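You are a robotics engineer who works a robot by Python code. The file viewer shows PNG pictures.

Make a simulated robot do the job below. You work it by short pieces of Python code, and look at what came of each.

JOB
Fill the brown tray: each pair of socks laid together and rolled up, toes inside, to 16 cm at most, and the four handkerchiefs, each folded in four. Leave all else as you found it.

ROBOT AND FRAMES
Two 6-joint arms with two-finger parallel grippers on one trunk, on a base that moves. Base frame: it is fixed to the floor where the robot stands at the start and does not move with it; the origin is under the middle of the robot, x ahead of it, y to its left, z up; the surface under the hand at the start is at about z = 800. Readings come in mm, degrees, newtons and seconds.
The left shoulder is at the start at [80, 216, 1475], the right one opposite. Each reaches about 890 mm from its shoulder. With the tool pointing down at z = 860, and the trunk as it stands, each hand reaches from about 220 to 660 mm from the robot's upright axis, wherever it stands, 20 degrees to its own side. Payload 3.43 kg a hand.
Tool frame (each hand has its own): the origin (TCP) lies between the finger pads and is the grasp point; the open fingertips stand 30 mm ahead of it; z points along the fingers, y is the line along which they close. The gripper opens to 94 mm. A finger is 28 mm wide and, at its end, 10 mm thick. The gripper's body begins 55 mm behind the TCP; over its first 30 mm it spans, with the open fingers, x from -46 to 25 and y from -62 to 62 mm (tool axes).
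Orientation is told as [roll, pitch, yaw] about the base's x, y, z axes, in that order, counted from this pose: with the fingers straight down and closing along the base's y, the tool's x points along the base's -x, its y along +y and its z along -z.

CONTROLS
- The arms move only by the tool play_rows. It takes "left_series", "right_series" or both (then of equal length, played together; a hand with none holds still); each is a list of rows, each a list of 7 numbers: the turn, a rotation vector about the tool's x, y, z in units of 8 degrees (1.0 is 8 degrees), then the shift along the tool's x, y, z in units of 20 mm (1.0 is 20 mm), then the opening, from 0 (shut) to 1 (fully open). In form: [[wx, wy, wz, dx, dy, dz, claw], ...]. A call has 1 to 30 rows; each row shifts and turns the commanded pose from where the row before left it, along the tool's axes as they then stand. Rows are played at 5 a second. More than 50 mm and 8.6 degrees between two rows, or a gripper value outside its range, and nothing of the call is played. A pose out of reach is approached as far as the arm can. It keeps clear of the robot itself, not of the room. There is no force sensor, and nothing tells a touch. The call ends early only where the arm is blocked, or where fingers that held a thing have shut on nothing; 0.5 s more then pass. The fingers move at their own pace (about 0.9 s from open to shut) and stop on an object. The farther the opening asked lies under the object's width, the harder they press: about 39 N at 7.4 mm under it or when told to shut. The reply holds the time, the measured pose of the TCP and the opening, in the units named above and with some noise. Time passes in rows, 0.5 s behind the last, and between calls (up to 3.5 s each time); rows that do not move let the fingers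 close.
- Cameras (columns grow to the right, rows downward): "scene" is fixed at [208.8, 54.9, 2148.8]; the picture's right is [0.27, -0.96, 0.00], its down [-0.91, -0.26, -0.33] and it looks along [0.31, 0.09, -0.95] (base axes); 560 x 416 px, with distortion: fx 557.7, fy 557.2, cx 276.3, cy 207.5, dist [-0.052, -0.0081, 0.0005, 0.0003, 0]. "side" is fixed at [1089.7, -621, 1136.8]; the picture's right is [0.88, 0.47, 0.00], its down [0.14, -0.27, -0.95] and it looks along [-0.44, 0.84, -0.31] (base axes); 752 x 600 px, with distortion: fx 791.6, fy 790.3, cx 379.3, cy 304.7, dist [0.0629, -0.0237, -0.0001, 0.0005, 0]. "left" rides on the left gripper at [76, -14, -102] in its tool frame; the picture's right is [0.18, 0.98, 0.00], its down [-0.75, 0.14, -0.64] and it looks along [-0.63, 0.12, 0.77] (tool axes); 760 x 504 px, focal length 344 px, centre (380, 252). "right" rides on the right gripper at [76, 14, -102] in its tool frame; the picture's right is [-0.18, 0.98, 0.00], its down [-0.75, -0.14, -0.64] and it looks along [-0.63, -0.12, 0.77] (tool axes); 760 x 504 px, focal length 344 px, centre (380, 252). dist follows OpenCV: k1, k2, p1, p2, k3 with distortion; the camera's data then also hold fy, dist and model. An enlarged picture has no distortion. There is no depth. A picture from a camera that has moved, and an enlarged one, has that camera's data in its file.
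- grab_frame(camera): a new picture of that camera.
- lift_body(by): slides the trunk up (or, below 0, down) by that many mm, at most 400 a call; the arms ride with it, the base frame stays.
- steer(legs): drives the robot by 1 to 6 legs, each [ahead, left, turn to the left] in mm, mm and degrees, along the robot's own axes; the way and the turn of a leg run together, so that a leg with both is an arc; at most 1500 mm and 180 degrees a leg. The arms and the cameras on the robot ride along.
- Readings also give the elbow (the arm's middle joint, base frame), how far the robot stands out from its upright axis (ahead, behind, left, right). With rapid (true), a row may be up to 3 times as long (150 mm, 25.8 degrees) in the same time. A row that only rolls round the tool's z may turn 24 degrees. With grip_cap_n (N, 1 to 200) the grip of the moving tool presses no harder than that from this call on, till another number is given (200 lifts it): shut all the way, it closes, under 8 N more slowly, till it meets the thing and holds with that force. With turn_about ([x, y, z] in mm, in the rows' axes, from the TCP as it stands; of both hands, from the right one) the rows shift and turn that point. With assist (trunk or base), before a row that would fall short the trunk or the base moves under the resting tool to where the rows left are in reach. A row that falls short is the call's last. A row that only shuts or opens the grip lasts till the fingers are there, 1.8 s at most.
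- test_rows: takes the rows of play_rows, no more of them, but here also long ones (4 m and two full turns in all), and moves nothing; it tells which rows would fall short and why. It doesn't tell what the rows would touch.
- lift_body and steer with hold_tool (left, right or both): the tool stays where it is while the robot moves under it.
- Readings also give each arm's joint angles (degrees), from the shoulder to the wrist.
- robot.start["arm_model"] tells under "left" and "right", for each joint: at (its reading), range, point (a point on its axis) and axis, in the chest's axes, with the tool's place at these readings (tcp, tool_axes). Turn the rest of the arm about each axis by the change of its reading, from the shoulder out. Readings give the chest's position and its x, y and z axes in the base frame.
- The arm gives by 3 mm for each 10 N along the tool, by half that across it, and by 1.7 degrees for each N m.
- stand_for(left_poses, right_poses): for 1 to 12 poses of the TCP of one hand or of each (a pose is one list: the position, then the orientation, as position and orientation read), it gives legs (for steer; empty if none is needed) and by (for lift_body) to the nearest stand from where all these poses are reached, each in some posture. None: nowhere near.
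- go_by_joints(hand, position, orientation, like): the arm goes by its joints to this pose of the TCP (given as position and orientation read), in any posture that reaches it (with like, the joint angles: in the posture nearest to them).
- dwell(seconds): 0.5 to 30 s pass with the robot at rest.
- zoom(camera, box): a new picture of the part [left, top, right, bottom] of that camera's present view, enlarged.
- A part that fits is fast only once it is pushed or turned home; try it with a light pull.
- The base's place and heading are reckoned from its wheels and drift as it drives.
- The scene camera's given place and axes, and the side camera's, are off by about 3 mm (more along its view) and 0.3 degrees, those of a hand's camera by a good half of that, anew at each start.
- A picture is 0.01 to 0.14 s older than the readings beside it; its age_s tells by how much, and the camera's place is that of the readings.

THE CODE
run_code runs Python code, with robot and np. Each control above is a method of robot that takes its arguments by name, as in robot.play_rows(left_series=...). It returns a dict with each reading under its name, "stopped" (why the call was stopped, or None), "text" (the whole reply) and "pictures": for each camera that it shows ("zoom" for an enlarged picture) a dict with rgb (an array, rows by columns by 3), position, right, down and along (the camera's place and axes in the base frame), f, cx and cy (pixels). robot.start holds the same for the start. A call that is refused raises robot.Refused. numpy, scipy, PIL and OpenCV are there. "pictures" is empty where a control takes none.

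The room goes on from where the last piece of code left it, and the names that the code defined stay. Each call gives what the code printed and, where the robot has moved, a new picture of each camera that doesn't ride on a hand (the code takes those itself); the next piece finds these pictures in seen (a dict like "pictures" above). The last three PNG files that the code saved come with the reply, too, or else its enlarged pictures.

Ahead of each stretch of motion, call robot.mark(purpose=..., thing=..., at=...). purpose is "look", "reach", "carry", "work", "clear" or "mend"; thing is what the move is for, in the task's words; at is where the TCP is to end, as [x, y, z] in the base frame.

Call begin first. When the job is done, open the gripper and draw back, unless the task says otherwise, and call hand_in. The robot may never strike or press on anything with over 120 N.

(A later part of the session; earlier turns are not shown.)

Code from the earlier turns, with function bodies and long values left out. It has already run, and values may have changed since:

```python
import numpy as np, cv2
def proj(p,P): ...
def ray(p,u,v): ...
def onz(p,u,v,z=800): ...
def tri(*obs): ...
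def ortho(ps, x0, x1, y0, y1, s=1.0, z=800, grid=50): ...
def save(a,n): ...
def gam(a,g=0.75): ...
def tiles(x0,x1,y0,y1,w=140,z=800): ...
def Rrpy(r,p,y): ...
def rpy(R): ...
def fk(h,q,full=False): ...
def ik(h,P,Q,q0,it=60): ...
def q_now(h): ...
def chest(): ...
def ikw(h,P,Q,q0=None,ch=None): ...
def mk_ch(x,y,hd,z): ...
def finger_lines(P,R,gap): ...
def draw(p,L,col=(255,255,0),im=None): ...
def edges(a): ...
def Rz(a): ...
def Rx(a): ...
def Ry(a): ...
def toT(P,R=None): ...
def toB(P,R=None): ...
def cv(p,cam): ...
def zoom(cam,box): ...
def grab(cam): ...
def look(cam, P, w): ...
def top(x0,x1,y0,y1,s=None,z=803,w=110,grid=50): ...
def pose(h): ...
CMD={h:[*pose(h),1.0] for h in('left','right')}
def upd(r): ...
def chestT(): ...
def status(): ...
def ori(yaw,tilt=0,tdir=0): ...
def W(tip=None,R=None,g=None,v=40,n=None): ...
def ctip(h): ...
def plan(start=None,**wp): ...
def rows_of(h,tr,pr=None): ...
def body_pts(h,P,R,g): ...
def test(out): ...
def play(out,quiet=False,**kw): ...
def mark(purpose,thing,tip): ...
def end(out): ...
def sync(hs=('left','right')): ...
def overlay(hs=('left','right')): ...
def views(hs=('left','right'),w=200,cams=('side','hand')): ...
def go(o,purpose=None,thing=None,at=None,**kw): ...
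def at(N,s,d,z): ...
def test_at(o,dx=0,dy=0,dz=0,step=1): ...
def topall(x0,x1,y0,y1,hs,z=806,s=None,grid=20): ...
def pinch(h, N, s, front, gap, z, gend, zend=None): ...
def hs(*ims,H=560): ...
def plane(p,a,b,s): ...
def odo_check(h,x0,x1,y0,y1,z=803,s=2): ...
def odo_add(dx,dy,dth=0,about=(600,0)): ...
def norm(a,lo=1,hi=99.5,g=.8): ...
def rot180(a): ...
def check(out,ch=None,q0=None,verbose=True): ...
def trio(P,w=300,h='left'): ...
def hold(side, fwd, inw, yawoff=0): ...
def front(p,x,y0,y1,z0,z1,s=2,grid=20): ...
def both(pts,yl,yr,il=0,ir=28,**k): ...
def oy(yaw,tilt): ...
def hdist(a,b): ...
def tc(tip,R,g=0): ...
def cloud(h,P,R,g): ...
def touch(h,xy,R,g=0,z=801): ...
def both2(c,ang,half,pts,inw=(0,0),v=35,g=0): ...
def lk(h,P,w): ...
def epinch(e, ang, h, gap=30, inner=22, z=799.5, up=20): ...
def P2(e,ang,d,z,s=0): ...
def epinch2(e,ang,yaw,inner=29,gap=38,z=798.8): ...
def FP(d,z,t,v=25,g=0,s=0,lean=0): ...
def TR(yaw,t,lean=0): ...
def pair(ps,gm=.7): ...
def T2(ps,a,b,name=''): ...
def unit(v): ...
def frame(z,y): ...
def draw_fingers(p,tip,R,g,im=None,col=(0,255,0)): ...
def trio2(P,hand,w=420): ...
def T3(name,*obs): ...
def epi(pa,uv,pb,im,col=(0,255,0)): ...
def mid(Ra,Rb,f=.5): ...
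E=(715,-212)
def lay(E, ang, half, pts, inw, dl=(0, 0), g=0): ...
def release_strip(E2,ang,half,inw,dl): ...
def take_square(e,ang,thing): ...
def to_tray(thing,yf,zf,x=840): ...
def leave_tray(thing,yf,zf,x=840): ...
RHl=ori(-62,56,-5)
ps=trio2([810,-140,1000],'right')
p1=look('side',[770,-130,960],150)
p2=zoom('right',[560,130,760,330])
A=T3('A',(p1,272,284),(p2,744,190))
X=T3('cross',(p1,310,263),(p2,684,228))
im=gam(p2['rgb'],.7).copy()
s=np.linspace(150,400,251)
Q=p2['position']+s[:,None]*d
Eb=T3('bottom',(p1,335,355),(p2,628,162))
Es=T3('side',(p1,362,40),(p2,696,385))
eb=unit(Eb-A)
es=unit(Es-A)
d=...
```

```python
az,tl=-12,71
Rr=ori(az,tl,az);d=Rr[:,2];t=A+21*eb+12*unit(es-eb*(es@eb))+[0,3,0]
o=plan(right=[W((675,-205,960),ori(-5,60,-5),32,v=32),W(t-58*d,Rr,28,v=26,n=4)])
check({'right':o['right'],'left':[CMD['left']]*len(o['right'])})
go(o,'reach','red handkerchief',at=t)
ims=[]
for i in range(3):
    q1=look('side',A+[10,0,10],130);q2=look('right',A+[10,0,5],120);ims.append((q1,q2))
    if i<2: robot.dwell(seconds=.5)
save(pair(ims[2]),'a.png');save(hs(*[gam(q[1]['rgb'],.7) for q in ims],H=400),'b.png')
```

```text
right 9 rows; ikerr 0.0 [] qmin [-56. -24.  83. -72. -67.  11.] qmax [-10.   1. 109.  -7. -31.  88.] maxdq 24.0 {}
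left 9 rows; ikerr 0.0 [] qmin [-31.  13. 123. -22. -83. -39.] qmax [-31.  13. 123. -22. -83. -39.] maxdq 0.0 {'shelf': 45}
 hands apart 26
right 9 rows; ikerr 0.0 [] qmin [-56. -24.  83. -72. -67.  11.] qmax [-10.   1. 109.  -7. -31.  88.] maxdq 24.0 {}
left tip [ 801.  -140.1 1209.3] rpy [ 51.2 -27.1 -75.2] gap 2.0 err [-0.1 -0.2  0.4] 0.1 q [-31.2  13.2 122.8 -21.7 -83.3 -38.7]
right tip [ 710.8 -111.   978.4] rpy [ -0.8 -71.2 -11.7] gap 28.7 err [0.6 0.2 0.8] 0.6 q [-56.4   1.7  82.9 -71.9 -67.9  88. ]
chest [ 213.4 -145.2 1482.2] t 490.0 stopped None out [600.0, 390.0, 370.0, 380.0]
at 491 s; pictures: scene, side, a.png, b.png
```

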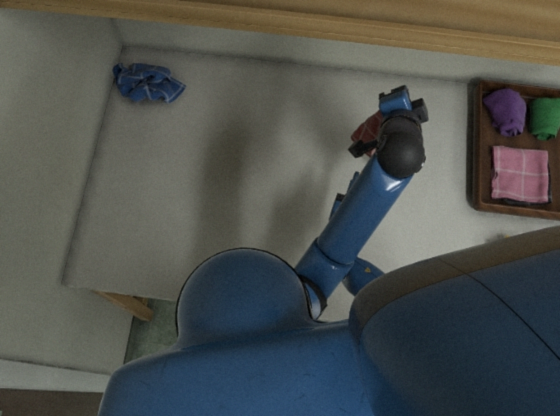

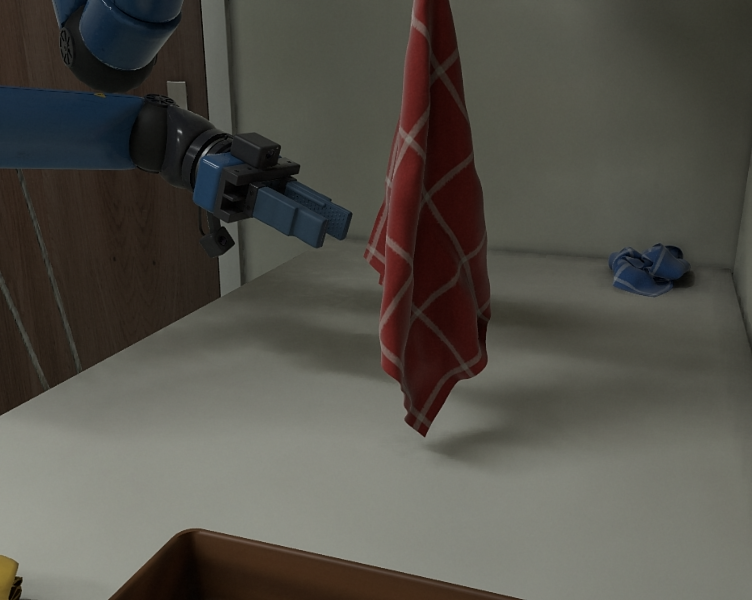

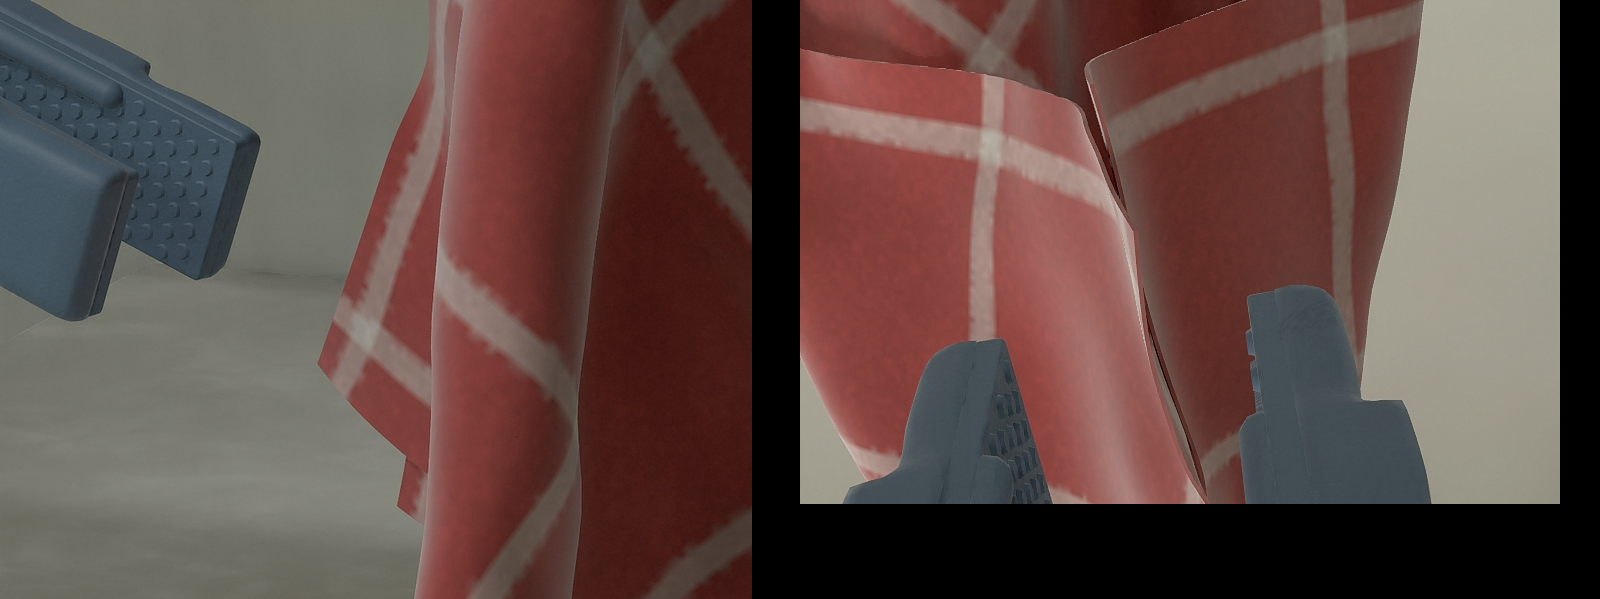

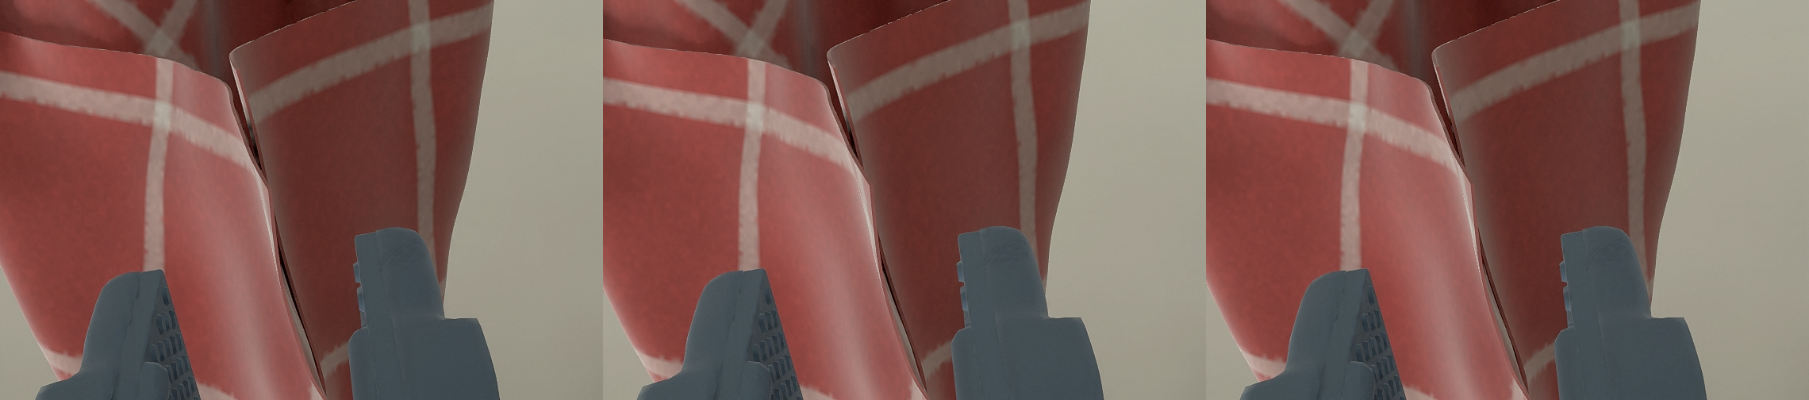

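```python
q1,q2=ims[2]
A=T3('A',(q1,317,365),(q2,333,228));O=T3('other corner',(q1,398,507),(q2,287,68));O2=T3('other edge',(q1,407,460),(q2,303,128))
q3=zoom('right',[350,90,430,230]);q4=zoom('side',[340,170,440,290]);pl=grab('left')
save(pair([q3,q4]),'a.png')
tipn=CMD['right'][0]+30*d
for P in (A,O,O2):print((Rr.T@(P-tipn)).round(1))
print(chestT()[0])
```

```text
A [ 742.  -119.5  958. ] [0.2 0.2]
other corner [ 759.3 -127.5  935. ] [1. 1.]
other edge [ 761.  -127.2  943.8] [0.7 0.7]
[ 7.8 -1.8 37.4]
[23.5 -6.  62.4]
[14.7 -5.4 61.1]
[ 213.43 -145.24 1482.2 ]
at 491 s; pictures: a.png
```

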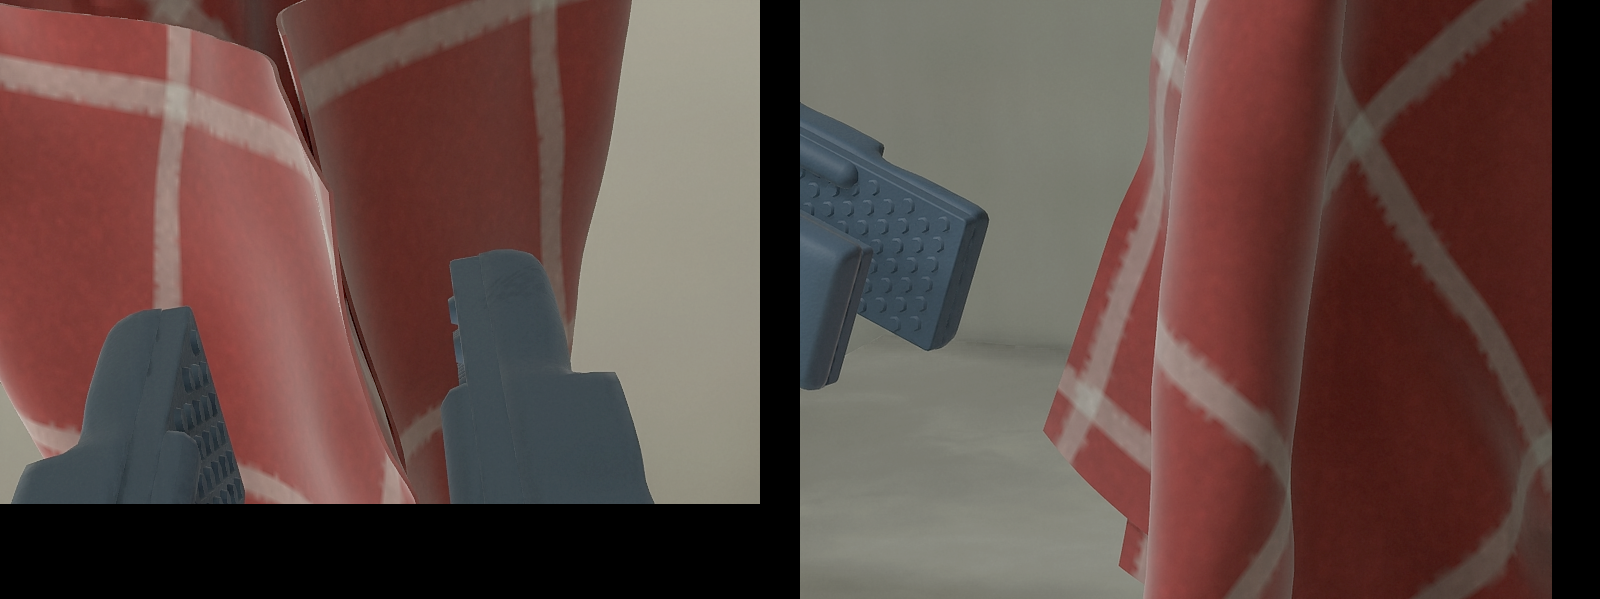

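```python
t=tipn+Rr@np.array([-3,-2.5,54.2])
o=plan(right=[W(t-22*d,Rr,20,v=20),W(t,Rr,18,v=12),W(None,None,0,n=2),W(None,None,0,n=3),W(t-28*d+[0,-14,12],Rr,0,v=14)])
go(o,'reach','red handkerchief',at=t)
P=pose('right')[0]+30*d;ps=[look('side',P,170),look('right',P,130)];save(pair(ps),'a.png')
```

```text
right 11 rows; ikerr 0.0 [] qmin [-53.   1.  76. -73. -64.  85.] qmax [-49.   5.  85. -71. -59.  89.] maxdq 5.0 {}
left tip [ 800.6 -140.2 1209.4] rpy [ 51.2 -27.1 -75.2] gap 2.0 err [-0.5 -0.2  0.5] 0.1 q [-31.2  13.2 122.8 -21.7 -83.3 -38.7]
right tip [ 735.1 -133.4  985.2] rpy [ -0.9 -71.1 -11.6] gap 1.7 err [ 0.2 -0.4  1.3] 0.5 q [-51.    1.   85.  -70.9 -63.4  84.6]
chest [ 213.  -145.4 1482.2] t 494.1 stopped None out [600.0, 390.0, 370.0, 380.0]
at 495 s; pictures: scene, side, a.png
```

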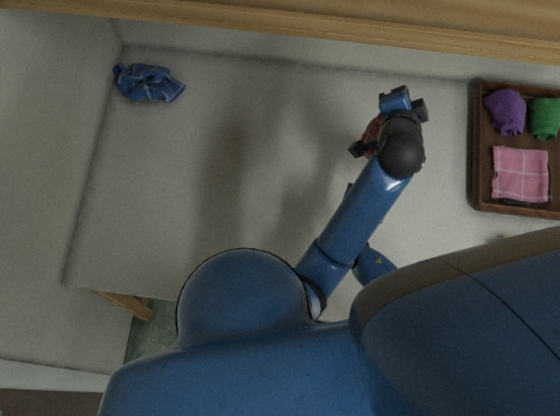

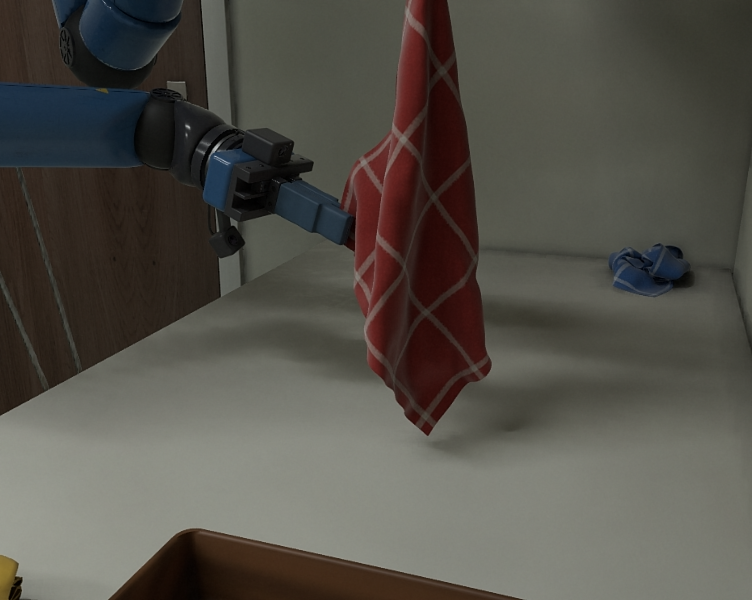

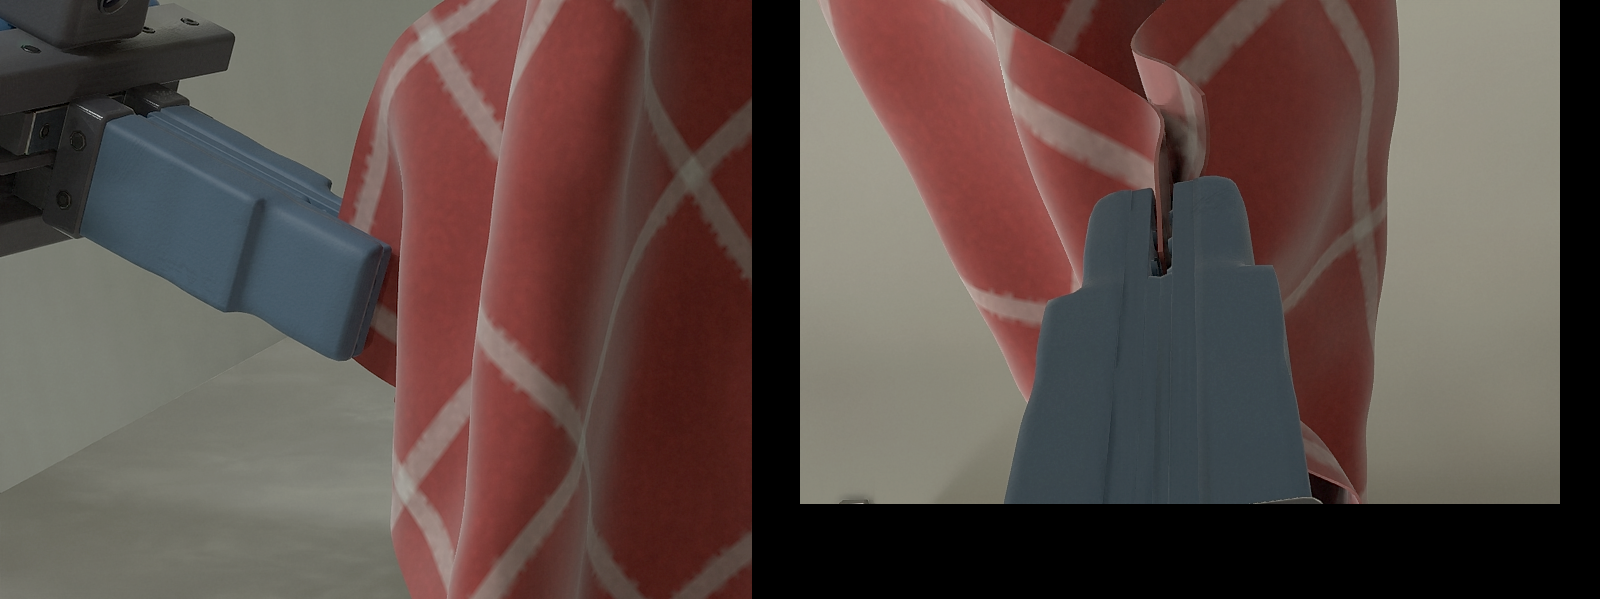

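```python
RLs=hold('left',46,28,9);RRs=hold('right',44,0,9)
tl=P2(E,9,40,1127,131);tr=P2(E,9,40,1123,-131)
o=plan(left=[W((775,-95,1180),mid(CMD['left'][1],RLs,.5),0,v=30),W(tl,RLs,0,v=30)],right=[W((755,-245,1035),mid(CMD['right'][1],RRs,.5),0,v=30),W(tr,RRs,0,v=30)])
print([round(np.linalg.norm((a[0]+30*a[1][:,2])-(b[0]+30*b[1][:,2]))) for a,b in zip(o['left'],o['right'])])
go(o,'work','red handkerchief')
ps=trio2([765,-205,980],'left',420);save(hs(gam(ps[2]['rgb'],.7),gam(grab('right')['rgb'],.7),H=504),'b.png')
```

```text
[226, 218, 213, 209, 208, 209, 211, 215, 220, 228, 237, 249, 262]
left 13 rows; ikerr 0.0 [] qmin [-29.  -6. 124. -19. -83. -78.] qmax [-12.  12. 131.  12. -74. -42.] maxdq 3.0 {'shelf': 49}
right 13 rows; ikerr 0.0 [] qmin [-47. -12.  90. -68. -85. -97.] qmax [ -1.   2. 126.   6. -42.  73.] maxdq 19.0 {}
 hands apart 72
left tip [ 733.8  -76.1 1128. ] rpy [  49.7  -19.  -101.7] gap 1.7 err [-0.4  0.2  0.9] 0.3 q [-12.3  -5.9 131.3  11.8 -74.3 -77.9]
right tip [ 774.2 -334.8 1124.9] rpy [-44.3   0.   98.7] gap 1.7 err [-0.9  0.4  1.8] 0.4 q [ -0.7   2.1 127.1   5.9 -85.2 -96.5]
chest [ 213.6 -145.  1482.2] t 499.0 stopped None out [570.0, 390.0, 370.0, 380.0]
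at 500 s; pictures: scene, side, a.png, b.png
```

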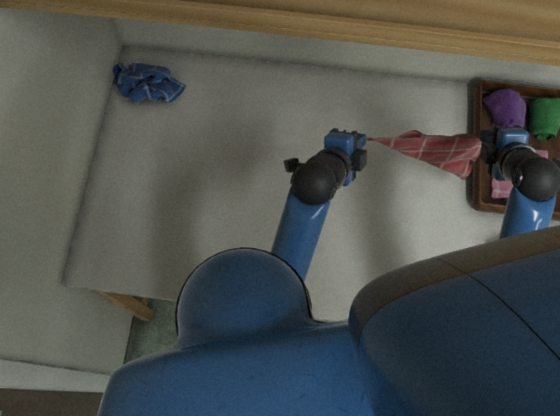

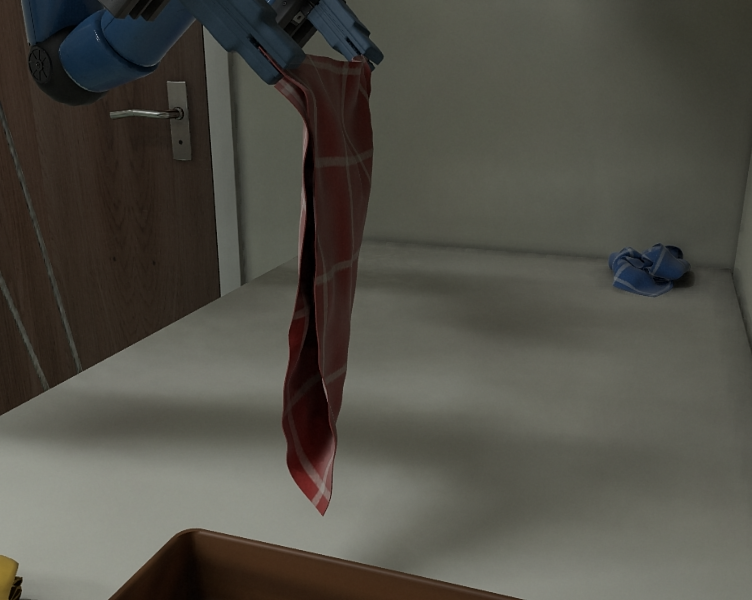

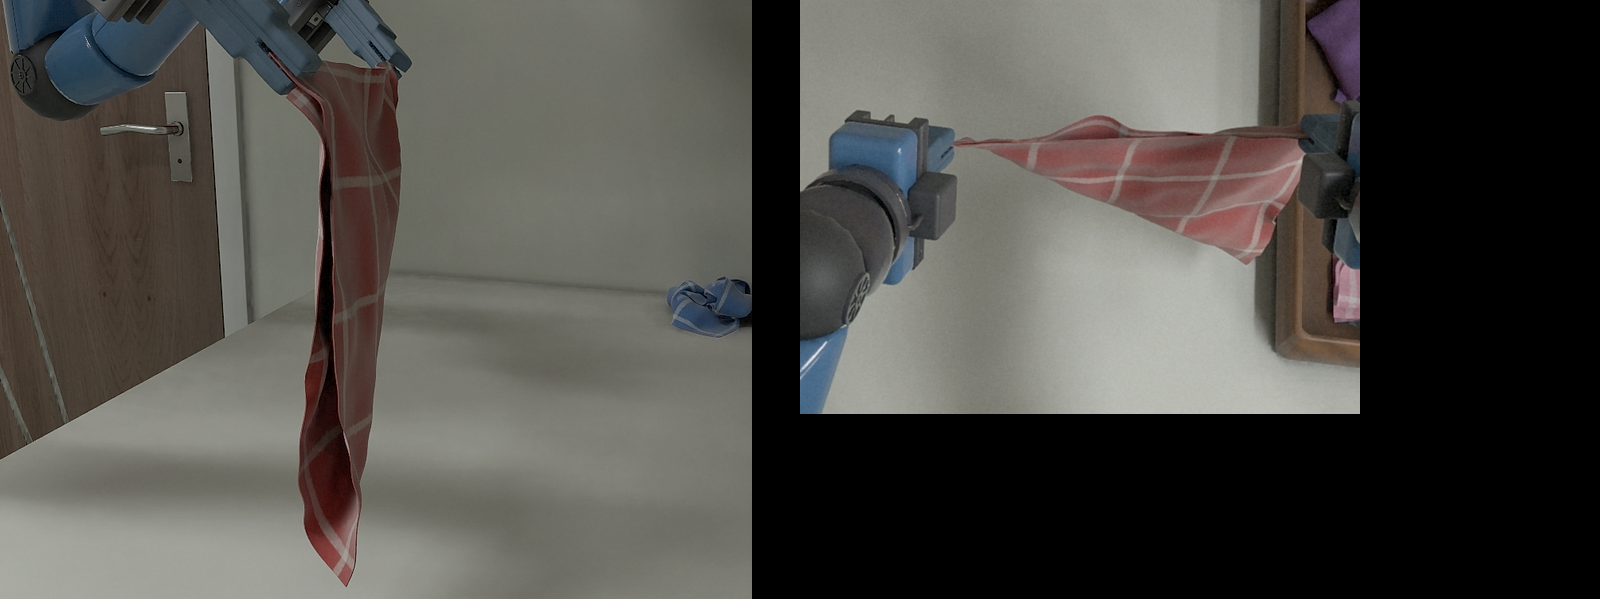

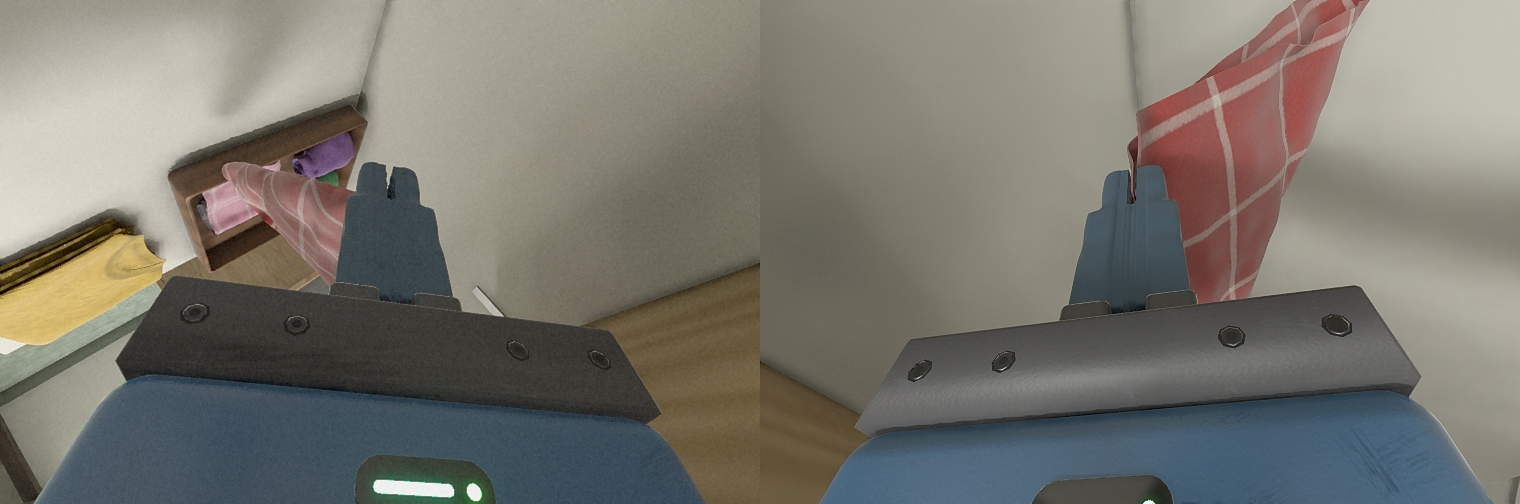

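```python
P=pose('right')[0]+30*pose('right')[1][:,2]
save(pair([look('side',P,70),zoom('right',[310,90,470,196])],.6),'a.png');save(pair([look('scene',P,80),look('left',P,130)],.6),'b.png')
```

```text
at 500 s; pictures: a.png, b.png
```

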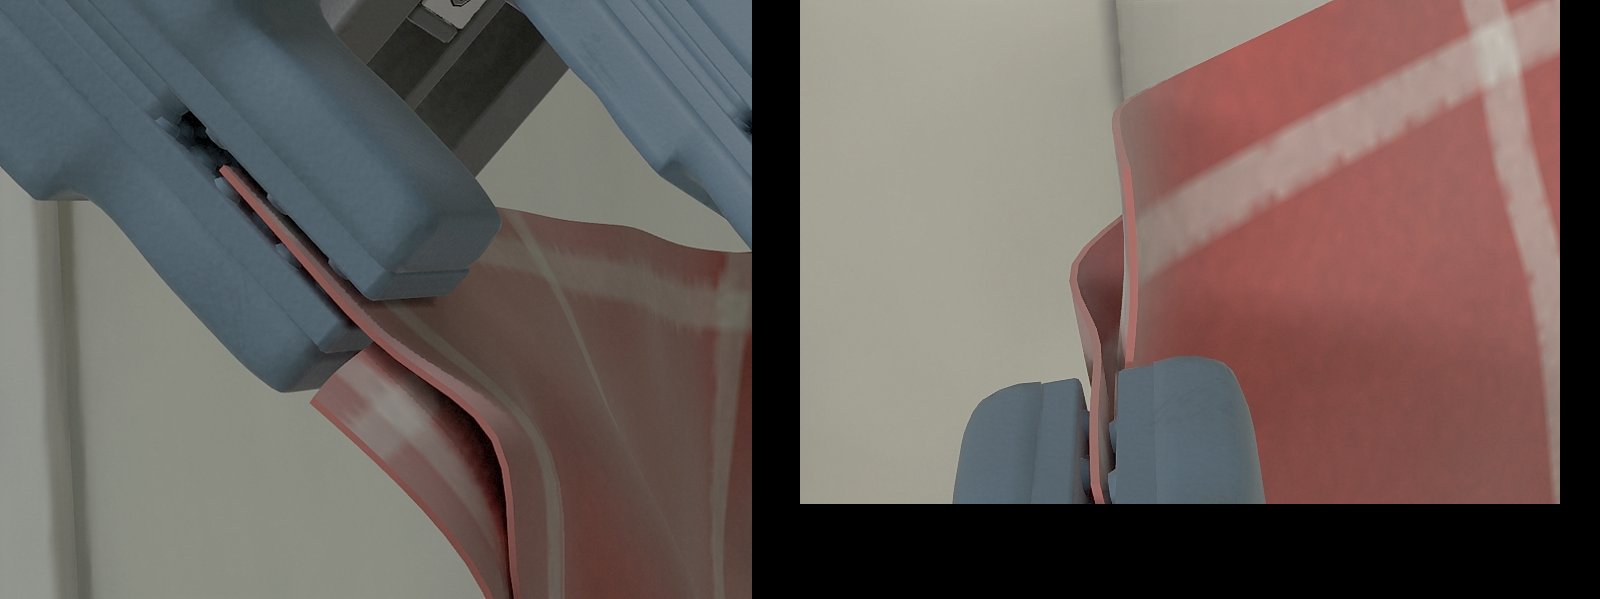

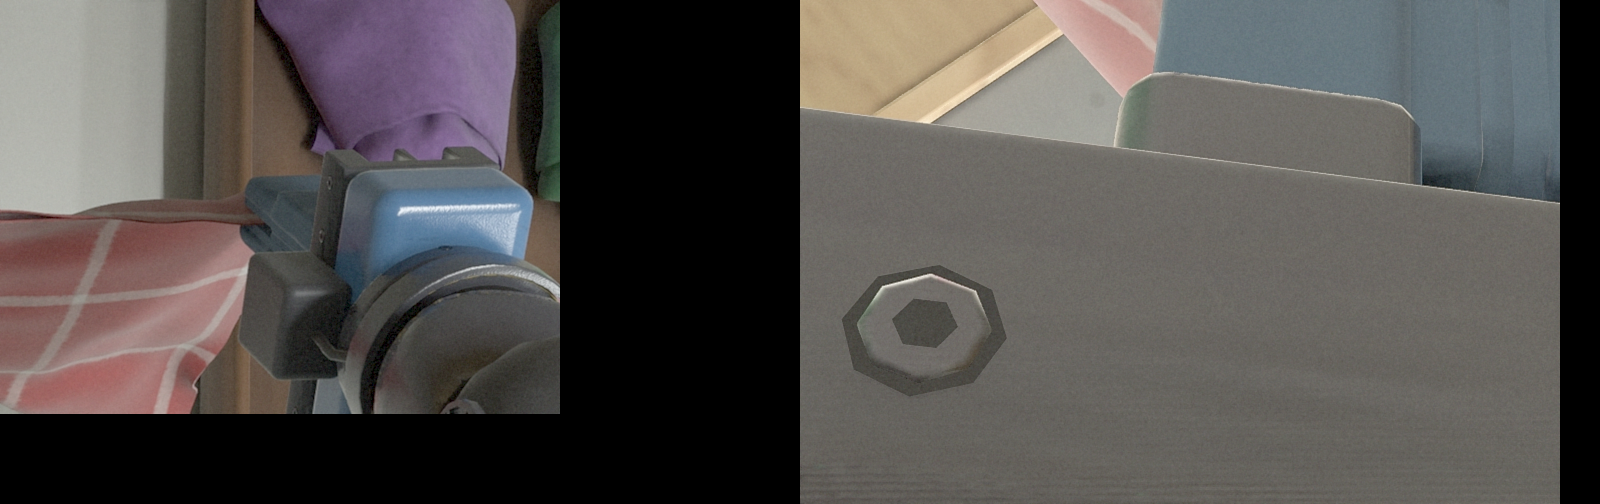

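```python
o=plan(left=[W(P2(E,9,40,1127,135),RLs,0,n=3)],right=[W(P2(E,9,40,1123,-137),RRs,0,n=3)])
go(o,'mend','red handkerchief')
ps=trio2([765,-205,980],'left',420);P=pose('right')[0]+30*pose('right')[1][:,2];PL=pose('left')[0]+30*pose('left')[1][:,2]
save(pair([look('side',P,70),zoom('left',[310,120,470,226])],.6),'b.png')
```

```text
left 3 rows; ikerr 0.0 [] qmin [-12.  -6. 131.  12. -75. -79.] qmax [-11.  -6. 131.  13. -74. -78.] maxdq 0.0 {}
right 3 rows; ikerr 0.0 [] qmin [ -0.   2. 126.   6. -85. -98.] qmax [  1.   2. 127.   7. -85. -97.] maxdq 0.0 {}
 hands apart 218
left tip [ 733.5  -73.6 1127.2] rpy [  49.8  -19.2 -101.9] gap 1.7 err [ 0.1 -1.2  0.1] 0.3 q [-11.6  -6.1 131.3  12.6 -74.1 -78.5]
right tip [ 775.1 -339.  1124.4] rpy [-44.3  -0.3  98.9] gap 1.7 err [-0.9  1.9  1.3] 0.4 q [  0.3   2.2 126.8   6.9 -85.1 -97.3]
chest [ 213.7 -145.  1482.2] t 501.1 stopped None out [570.0, 390.0, 370.0, 380.0]
at 502 s; pictures: scene, side, a.png, b.png
```

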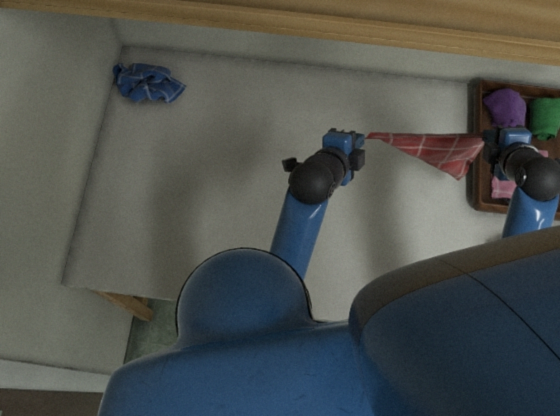

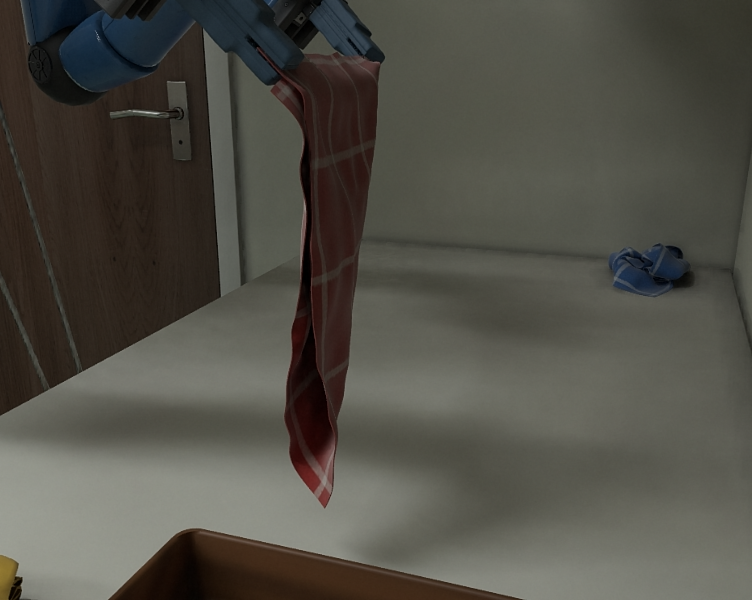

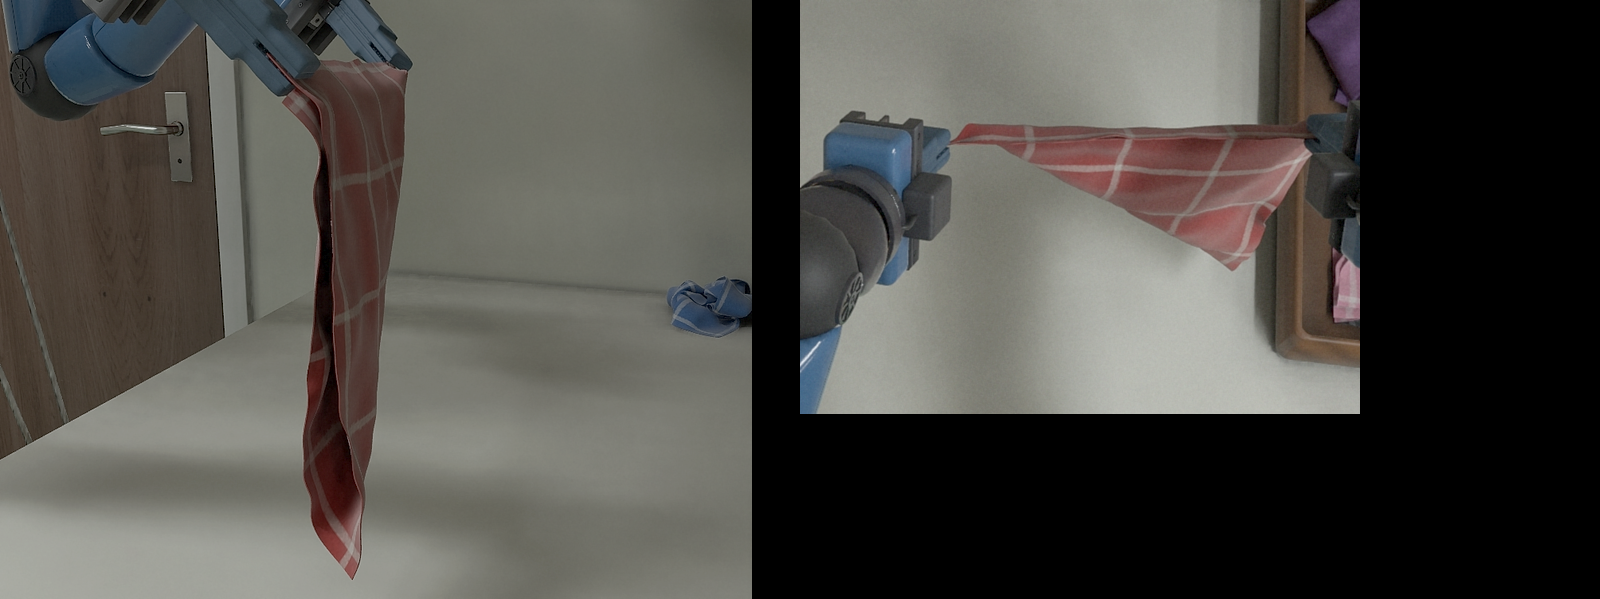

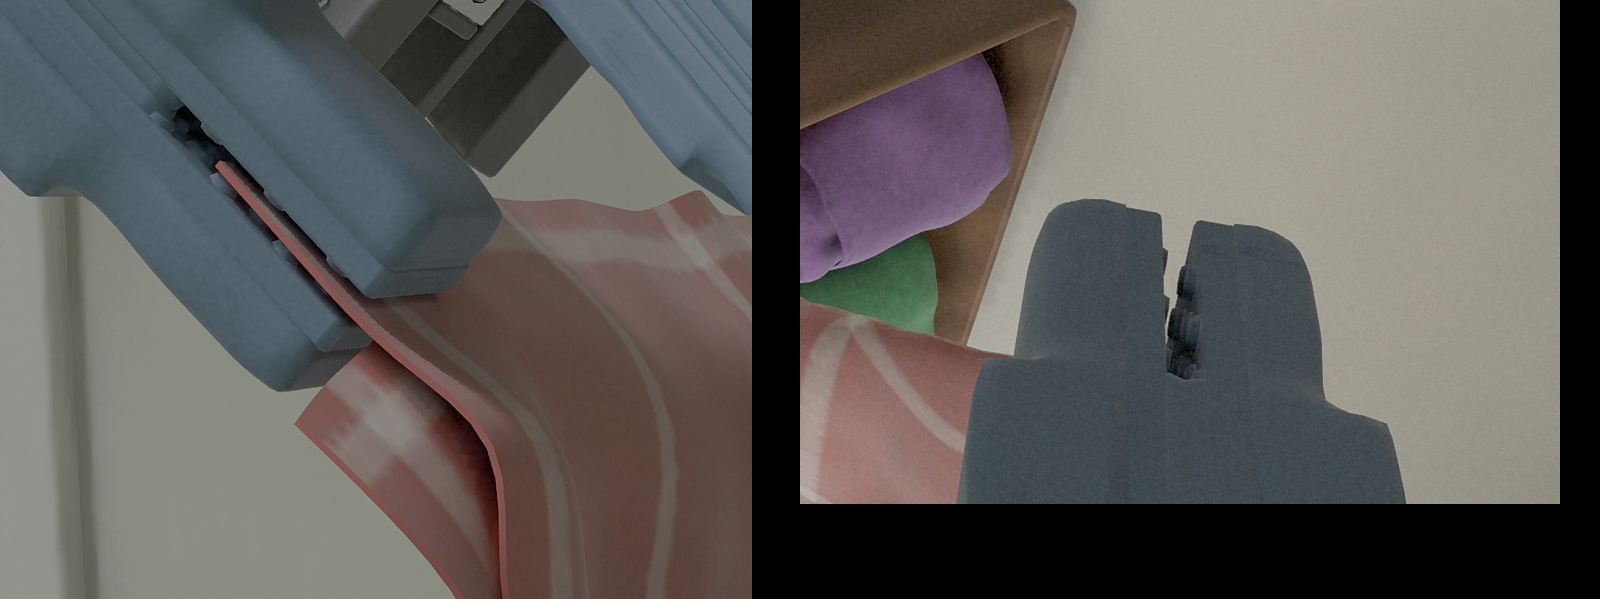

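```python
o=plan(left=[W((775,-95,1180),mid(RLs,RHl,.5),0,v=30),W((801,-140,1209),RHl,0,v=30),W(n=2),W(n=2)],right=[W((755,-245,1030),mid(RRs,Rr,.5),0,v=30),W(t+[0,-1,1],Rr,0,v=26),W(n=2),W(None,None,15,n=2)])
print([round(np.linalg.norm((a[0]+30*a[1][:,2])-(b[0]+30*b[1][:,2]))) for a,b in zip(o['left'],o['right'])])
go(o,'mend','red handkerchief',at=t);robot.dwell(seconds=1.5)
ps=[look('side',t,130),zoom('right',[310,70,470,230])];save(pair(ps),'a.png')
```

```text
[257, 244, 233, 224, 218, 214, 212, 211, 215, 223, 235, 245, 249, 249, 249, 249, 249]
left 17 rows; ikerr 0.0 [] qmin [-31.  -4. 123. -22. -83. -76.] qmax [-13.  13. 131.  10. -75. -39.] maxdq 3.0 {'shelf': 45}
right 17 rows; ikerr 0.0 [] qmin [-49. -13.  76. -73. -78. -89.] qmax [ -1.   5. 126.   6. -41.  89.] maxdq 21.0 {}
 hands apart 75
left tip [ 800.9 -139.5 1209.2] rpy [ 51.  -26.5 -74.8] gap 1.7 err [-0.1  0.3  0.3] 0.4 q [-31.5  13.5 122.6 -22.3 -84.1 -38.8]
right tip [ 761.7 -125.1  964.8] rpy [  0.  -71.1 -12.5] gap 14.5 err [1.  0.4 1. ] 0.5 q [-48.7   5.5  75.9 -73.1 -59.7  89. ]
chest [ 213.7 -144.9 1482.2] t 506.4 stopped None out [600.0, 390.0, 370.0, 380.0]
at 508 s; pictures: scene, side, a.png
```

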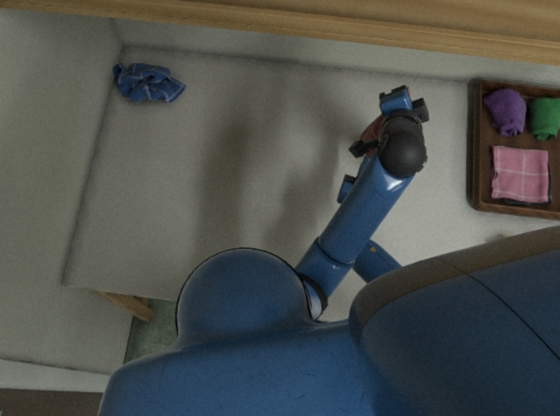

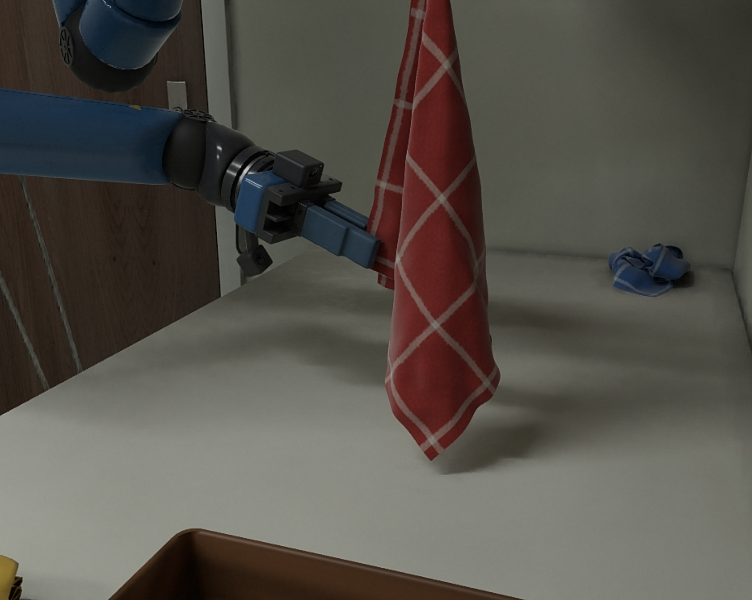

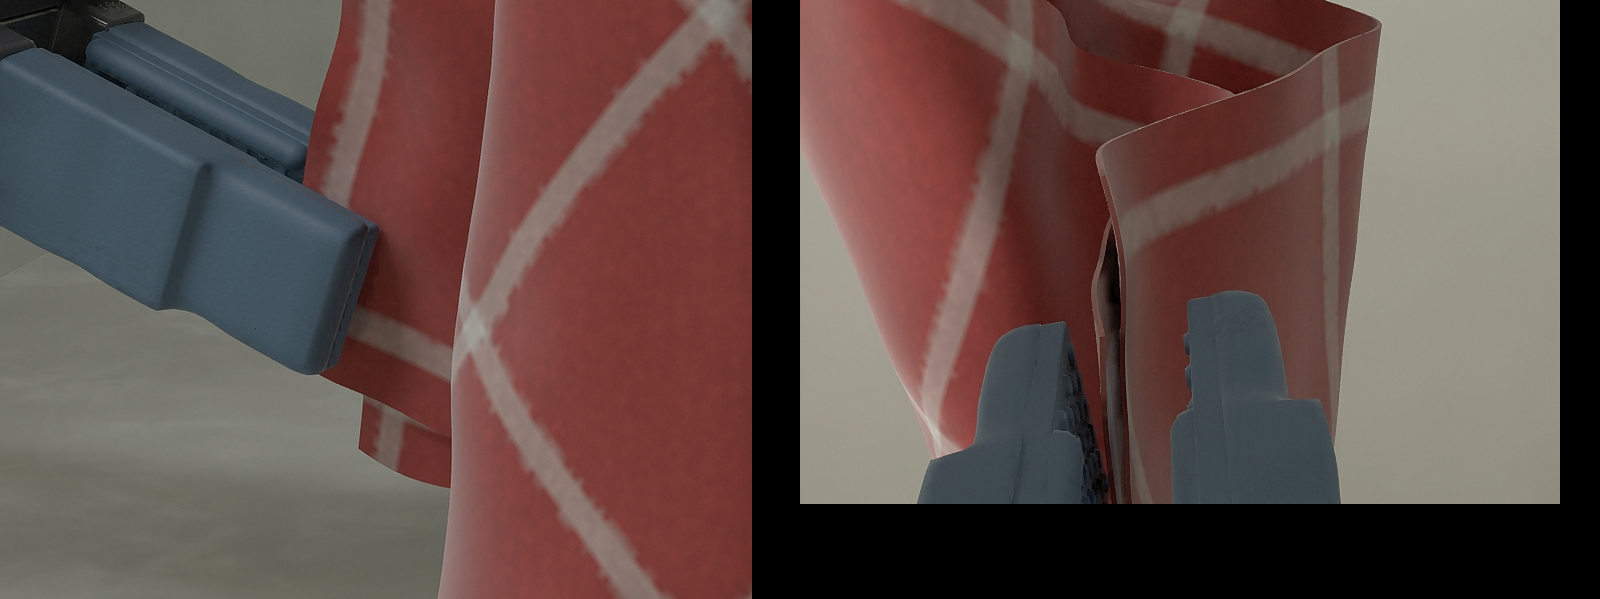

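```python
t0=CMD['right'][0]+30*d;yv=Rr[:,1]
o=plan(right=[W(t0-4.5*d-2*yv,Rr,15,v=5),W(t0-5*d-24*yv,Rr,15,v=8)])
go(o,'mend','red handkerchief');robot.dwell(seconds=.5)
ps=[look('side',t,130),zoom('right',[310,70,470,230])];save(pair(ps),'a.png')
```

```text
right 4 rows; ikerr 0.0 [] qmin [-49.   1.  77. -73. -60.  87.] qmax [-47.   5.  81. -72. -58.  89.] maxdq 2.0 {}
left tip [ 800.6 -139.9 1209.3] rpy [ 51.  -26.5 -74.8] gap 1.7 err [-0.3 -0.1  0.4] 0.4 q [-31.5  13.5 122.6 -22.3 -84.1 -38.8]
right tip [ 750.9 -147.5  967.2] rpy [  0.1 -71.1 -12.5] gap 14.5 err [-0.3  0.4  1.8] 0.4 q [-47.6   1.4  81.2 -72.3 -58.9  87.3]
chest [ 213.4 -145.3 1482.2] t 511.8 stopped None out [600.0, 390.0, 370.0, 380.0]
at 513 s; pictures: scene, side, a.png
```

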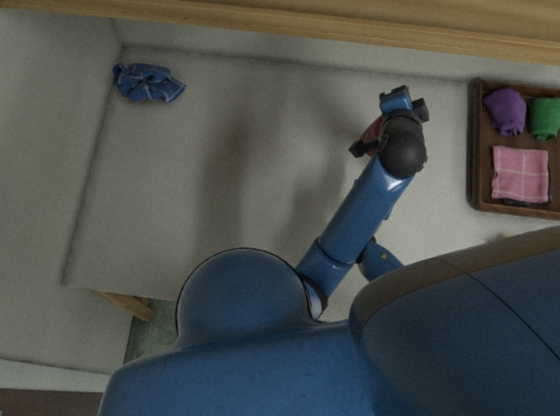

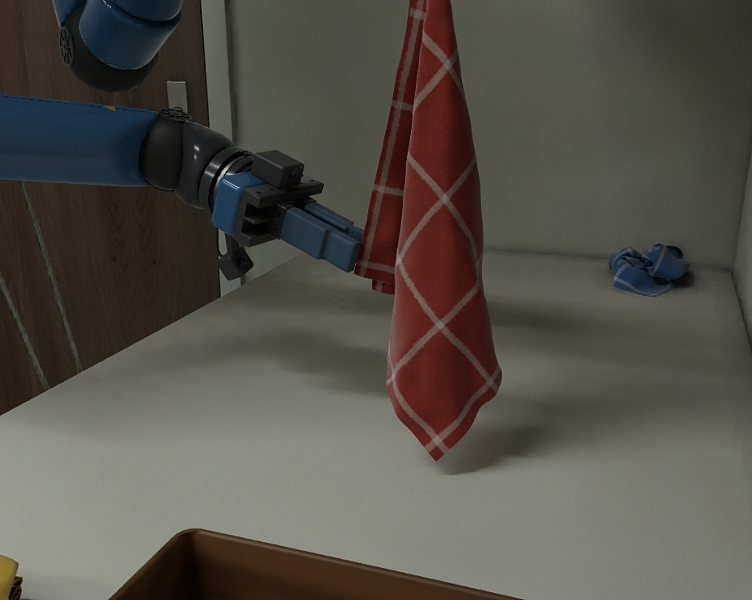

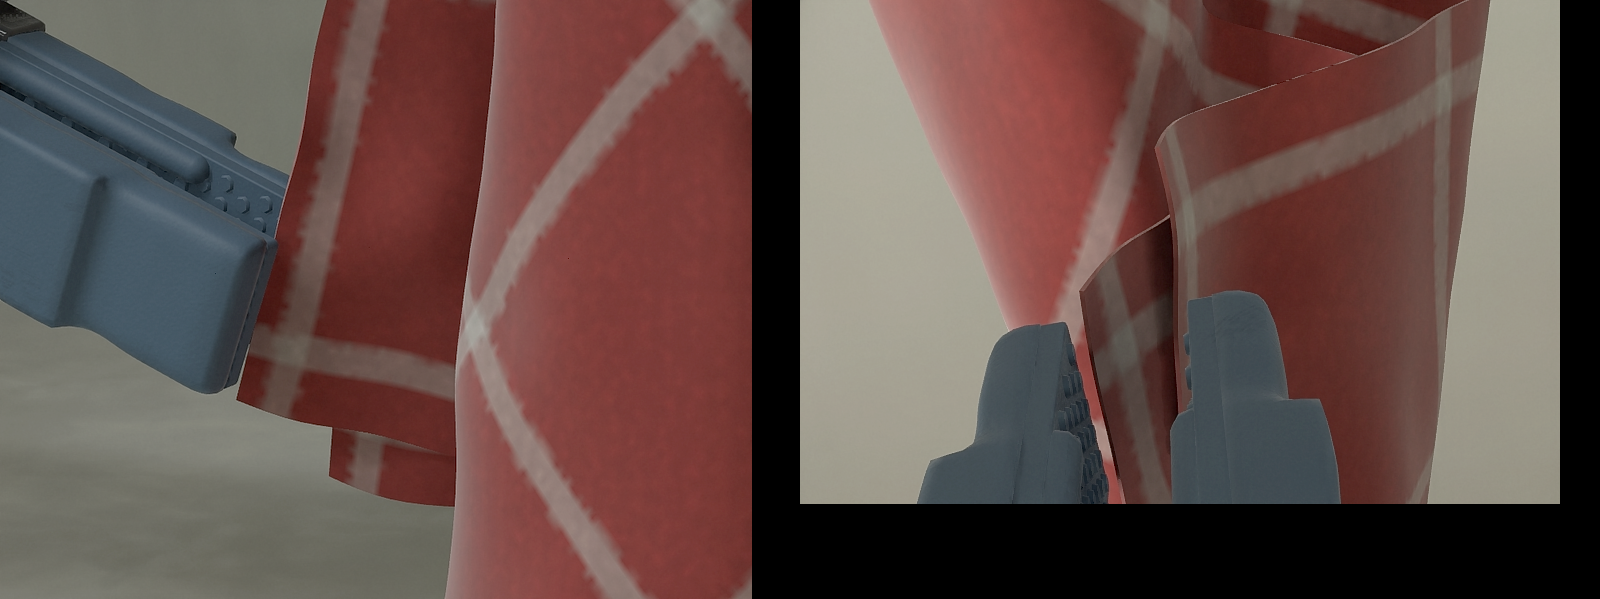

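```python
import inspect
status()
p1=look('side',t,130); p2=zoom('right',[230,70,470,330])
print(t, Rr, d)
pair([p1,p2])
```

```text
left tip [ 800.6 -139.9 1209.3] rpy [ 51.  -26.5 -74.8] gap 1.7 err [-0.3 -0.1  0.4] 0.4 q [-31.5  13.5 122.6 -22.3 -84.1 -38.8]
right tip [ 750.9 -147.5  967.2] rpy [  0.1 -71.1 -12.5] gap 14.5 err [-0.3  0.4  1.8] 0.4 q [-47.6   1.4  81.2 -72.3 -58.9  87.3]
chest [ 213.4 -145.3 1482.2] t 511.8 stopped None out [600.0, 390.0, 370.0, 380.0]
[ 760.81 -124.26  962.73] [[-0.32  0.21  0.92]
 [ 0.07  0.98 -0.2 ]
 [-0.95  0.   -0.33]] [ 0.92 -0.2  -0.33]
at 513 s; pictures: 1234_zoom.png, 1235_zoom.png
```

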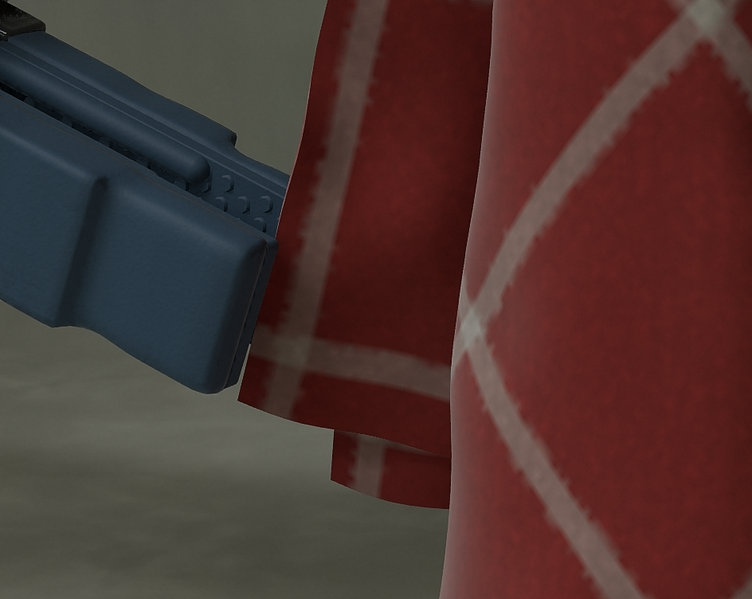

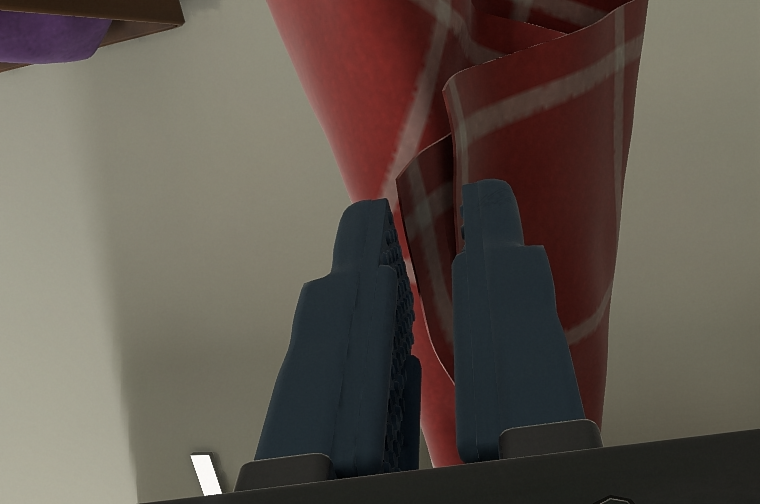

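```python
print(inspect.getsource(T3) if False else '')
c1=T3('wanted',(p1,238,400),(p2,397,179))
c2=T3('other',(p1,331,479),(p2,444,88))
tipR=CMD['right'] if not isinstance(CMD['right'],dict) else None
print(CMD['right'])
tp=np.array([750.9,-147.5,967.2])
for c in (c1,c2):
    try: print(np.round(Rr.T@(np.array(c)-tp),1))
    except Exception as ex: print(ex,c)
```

```text
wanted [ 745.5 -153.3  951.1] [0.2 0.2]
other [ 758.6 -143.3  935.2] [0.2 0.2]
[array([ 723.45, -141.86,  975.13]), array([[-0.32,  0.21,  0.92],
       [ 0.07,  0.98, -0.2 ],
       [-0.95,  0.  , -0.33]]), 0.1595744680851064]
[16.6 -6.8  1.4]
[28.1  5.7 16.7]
at 513 s; pictures: none, as the robot has not moved
```

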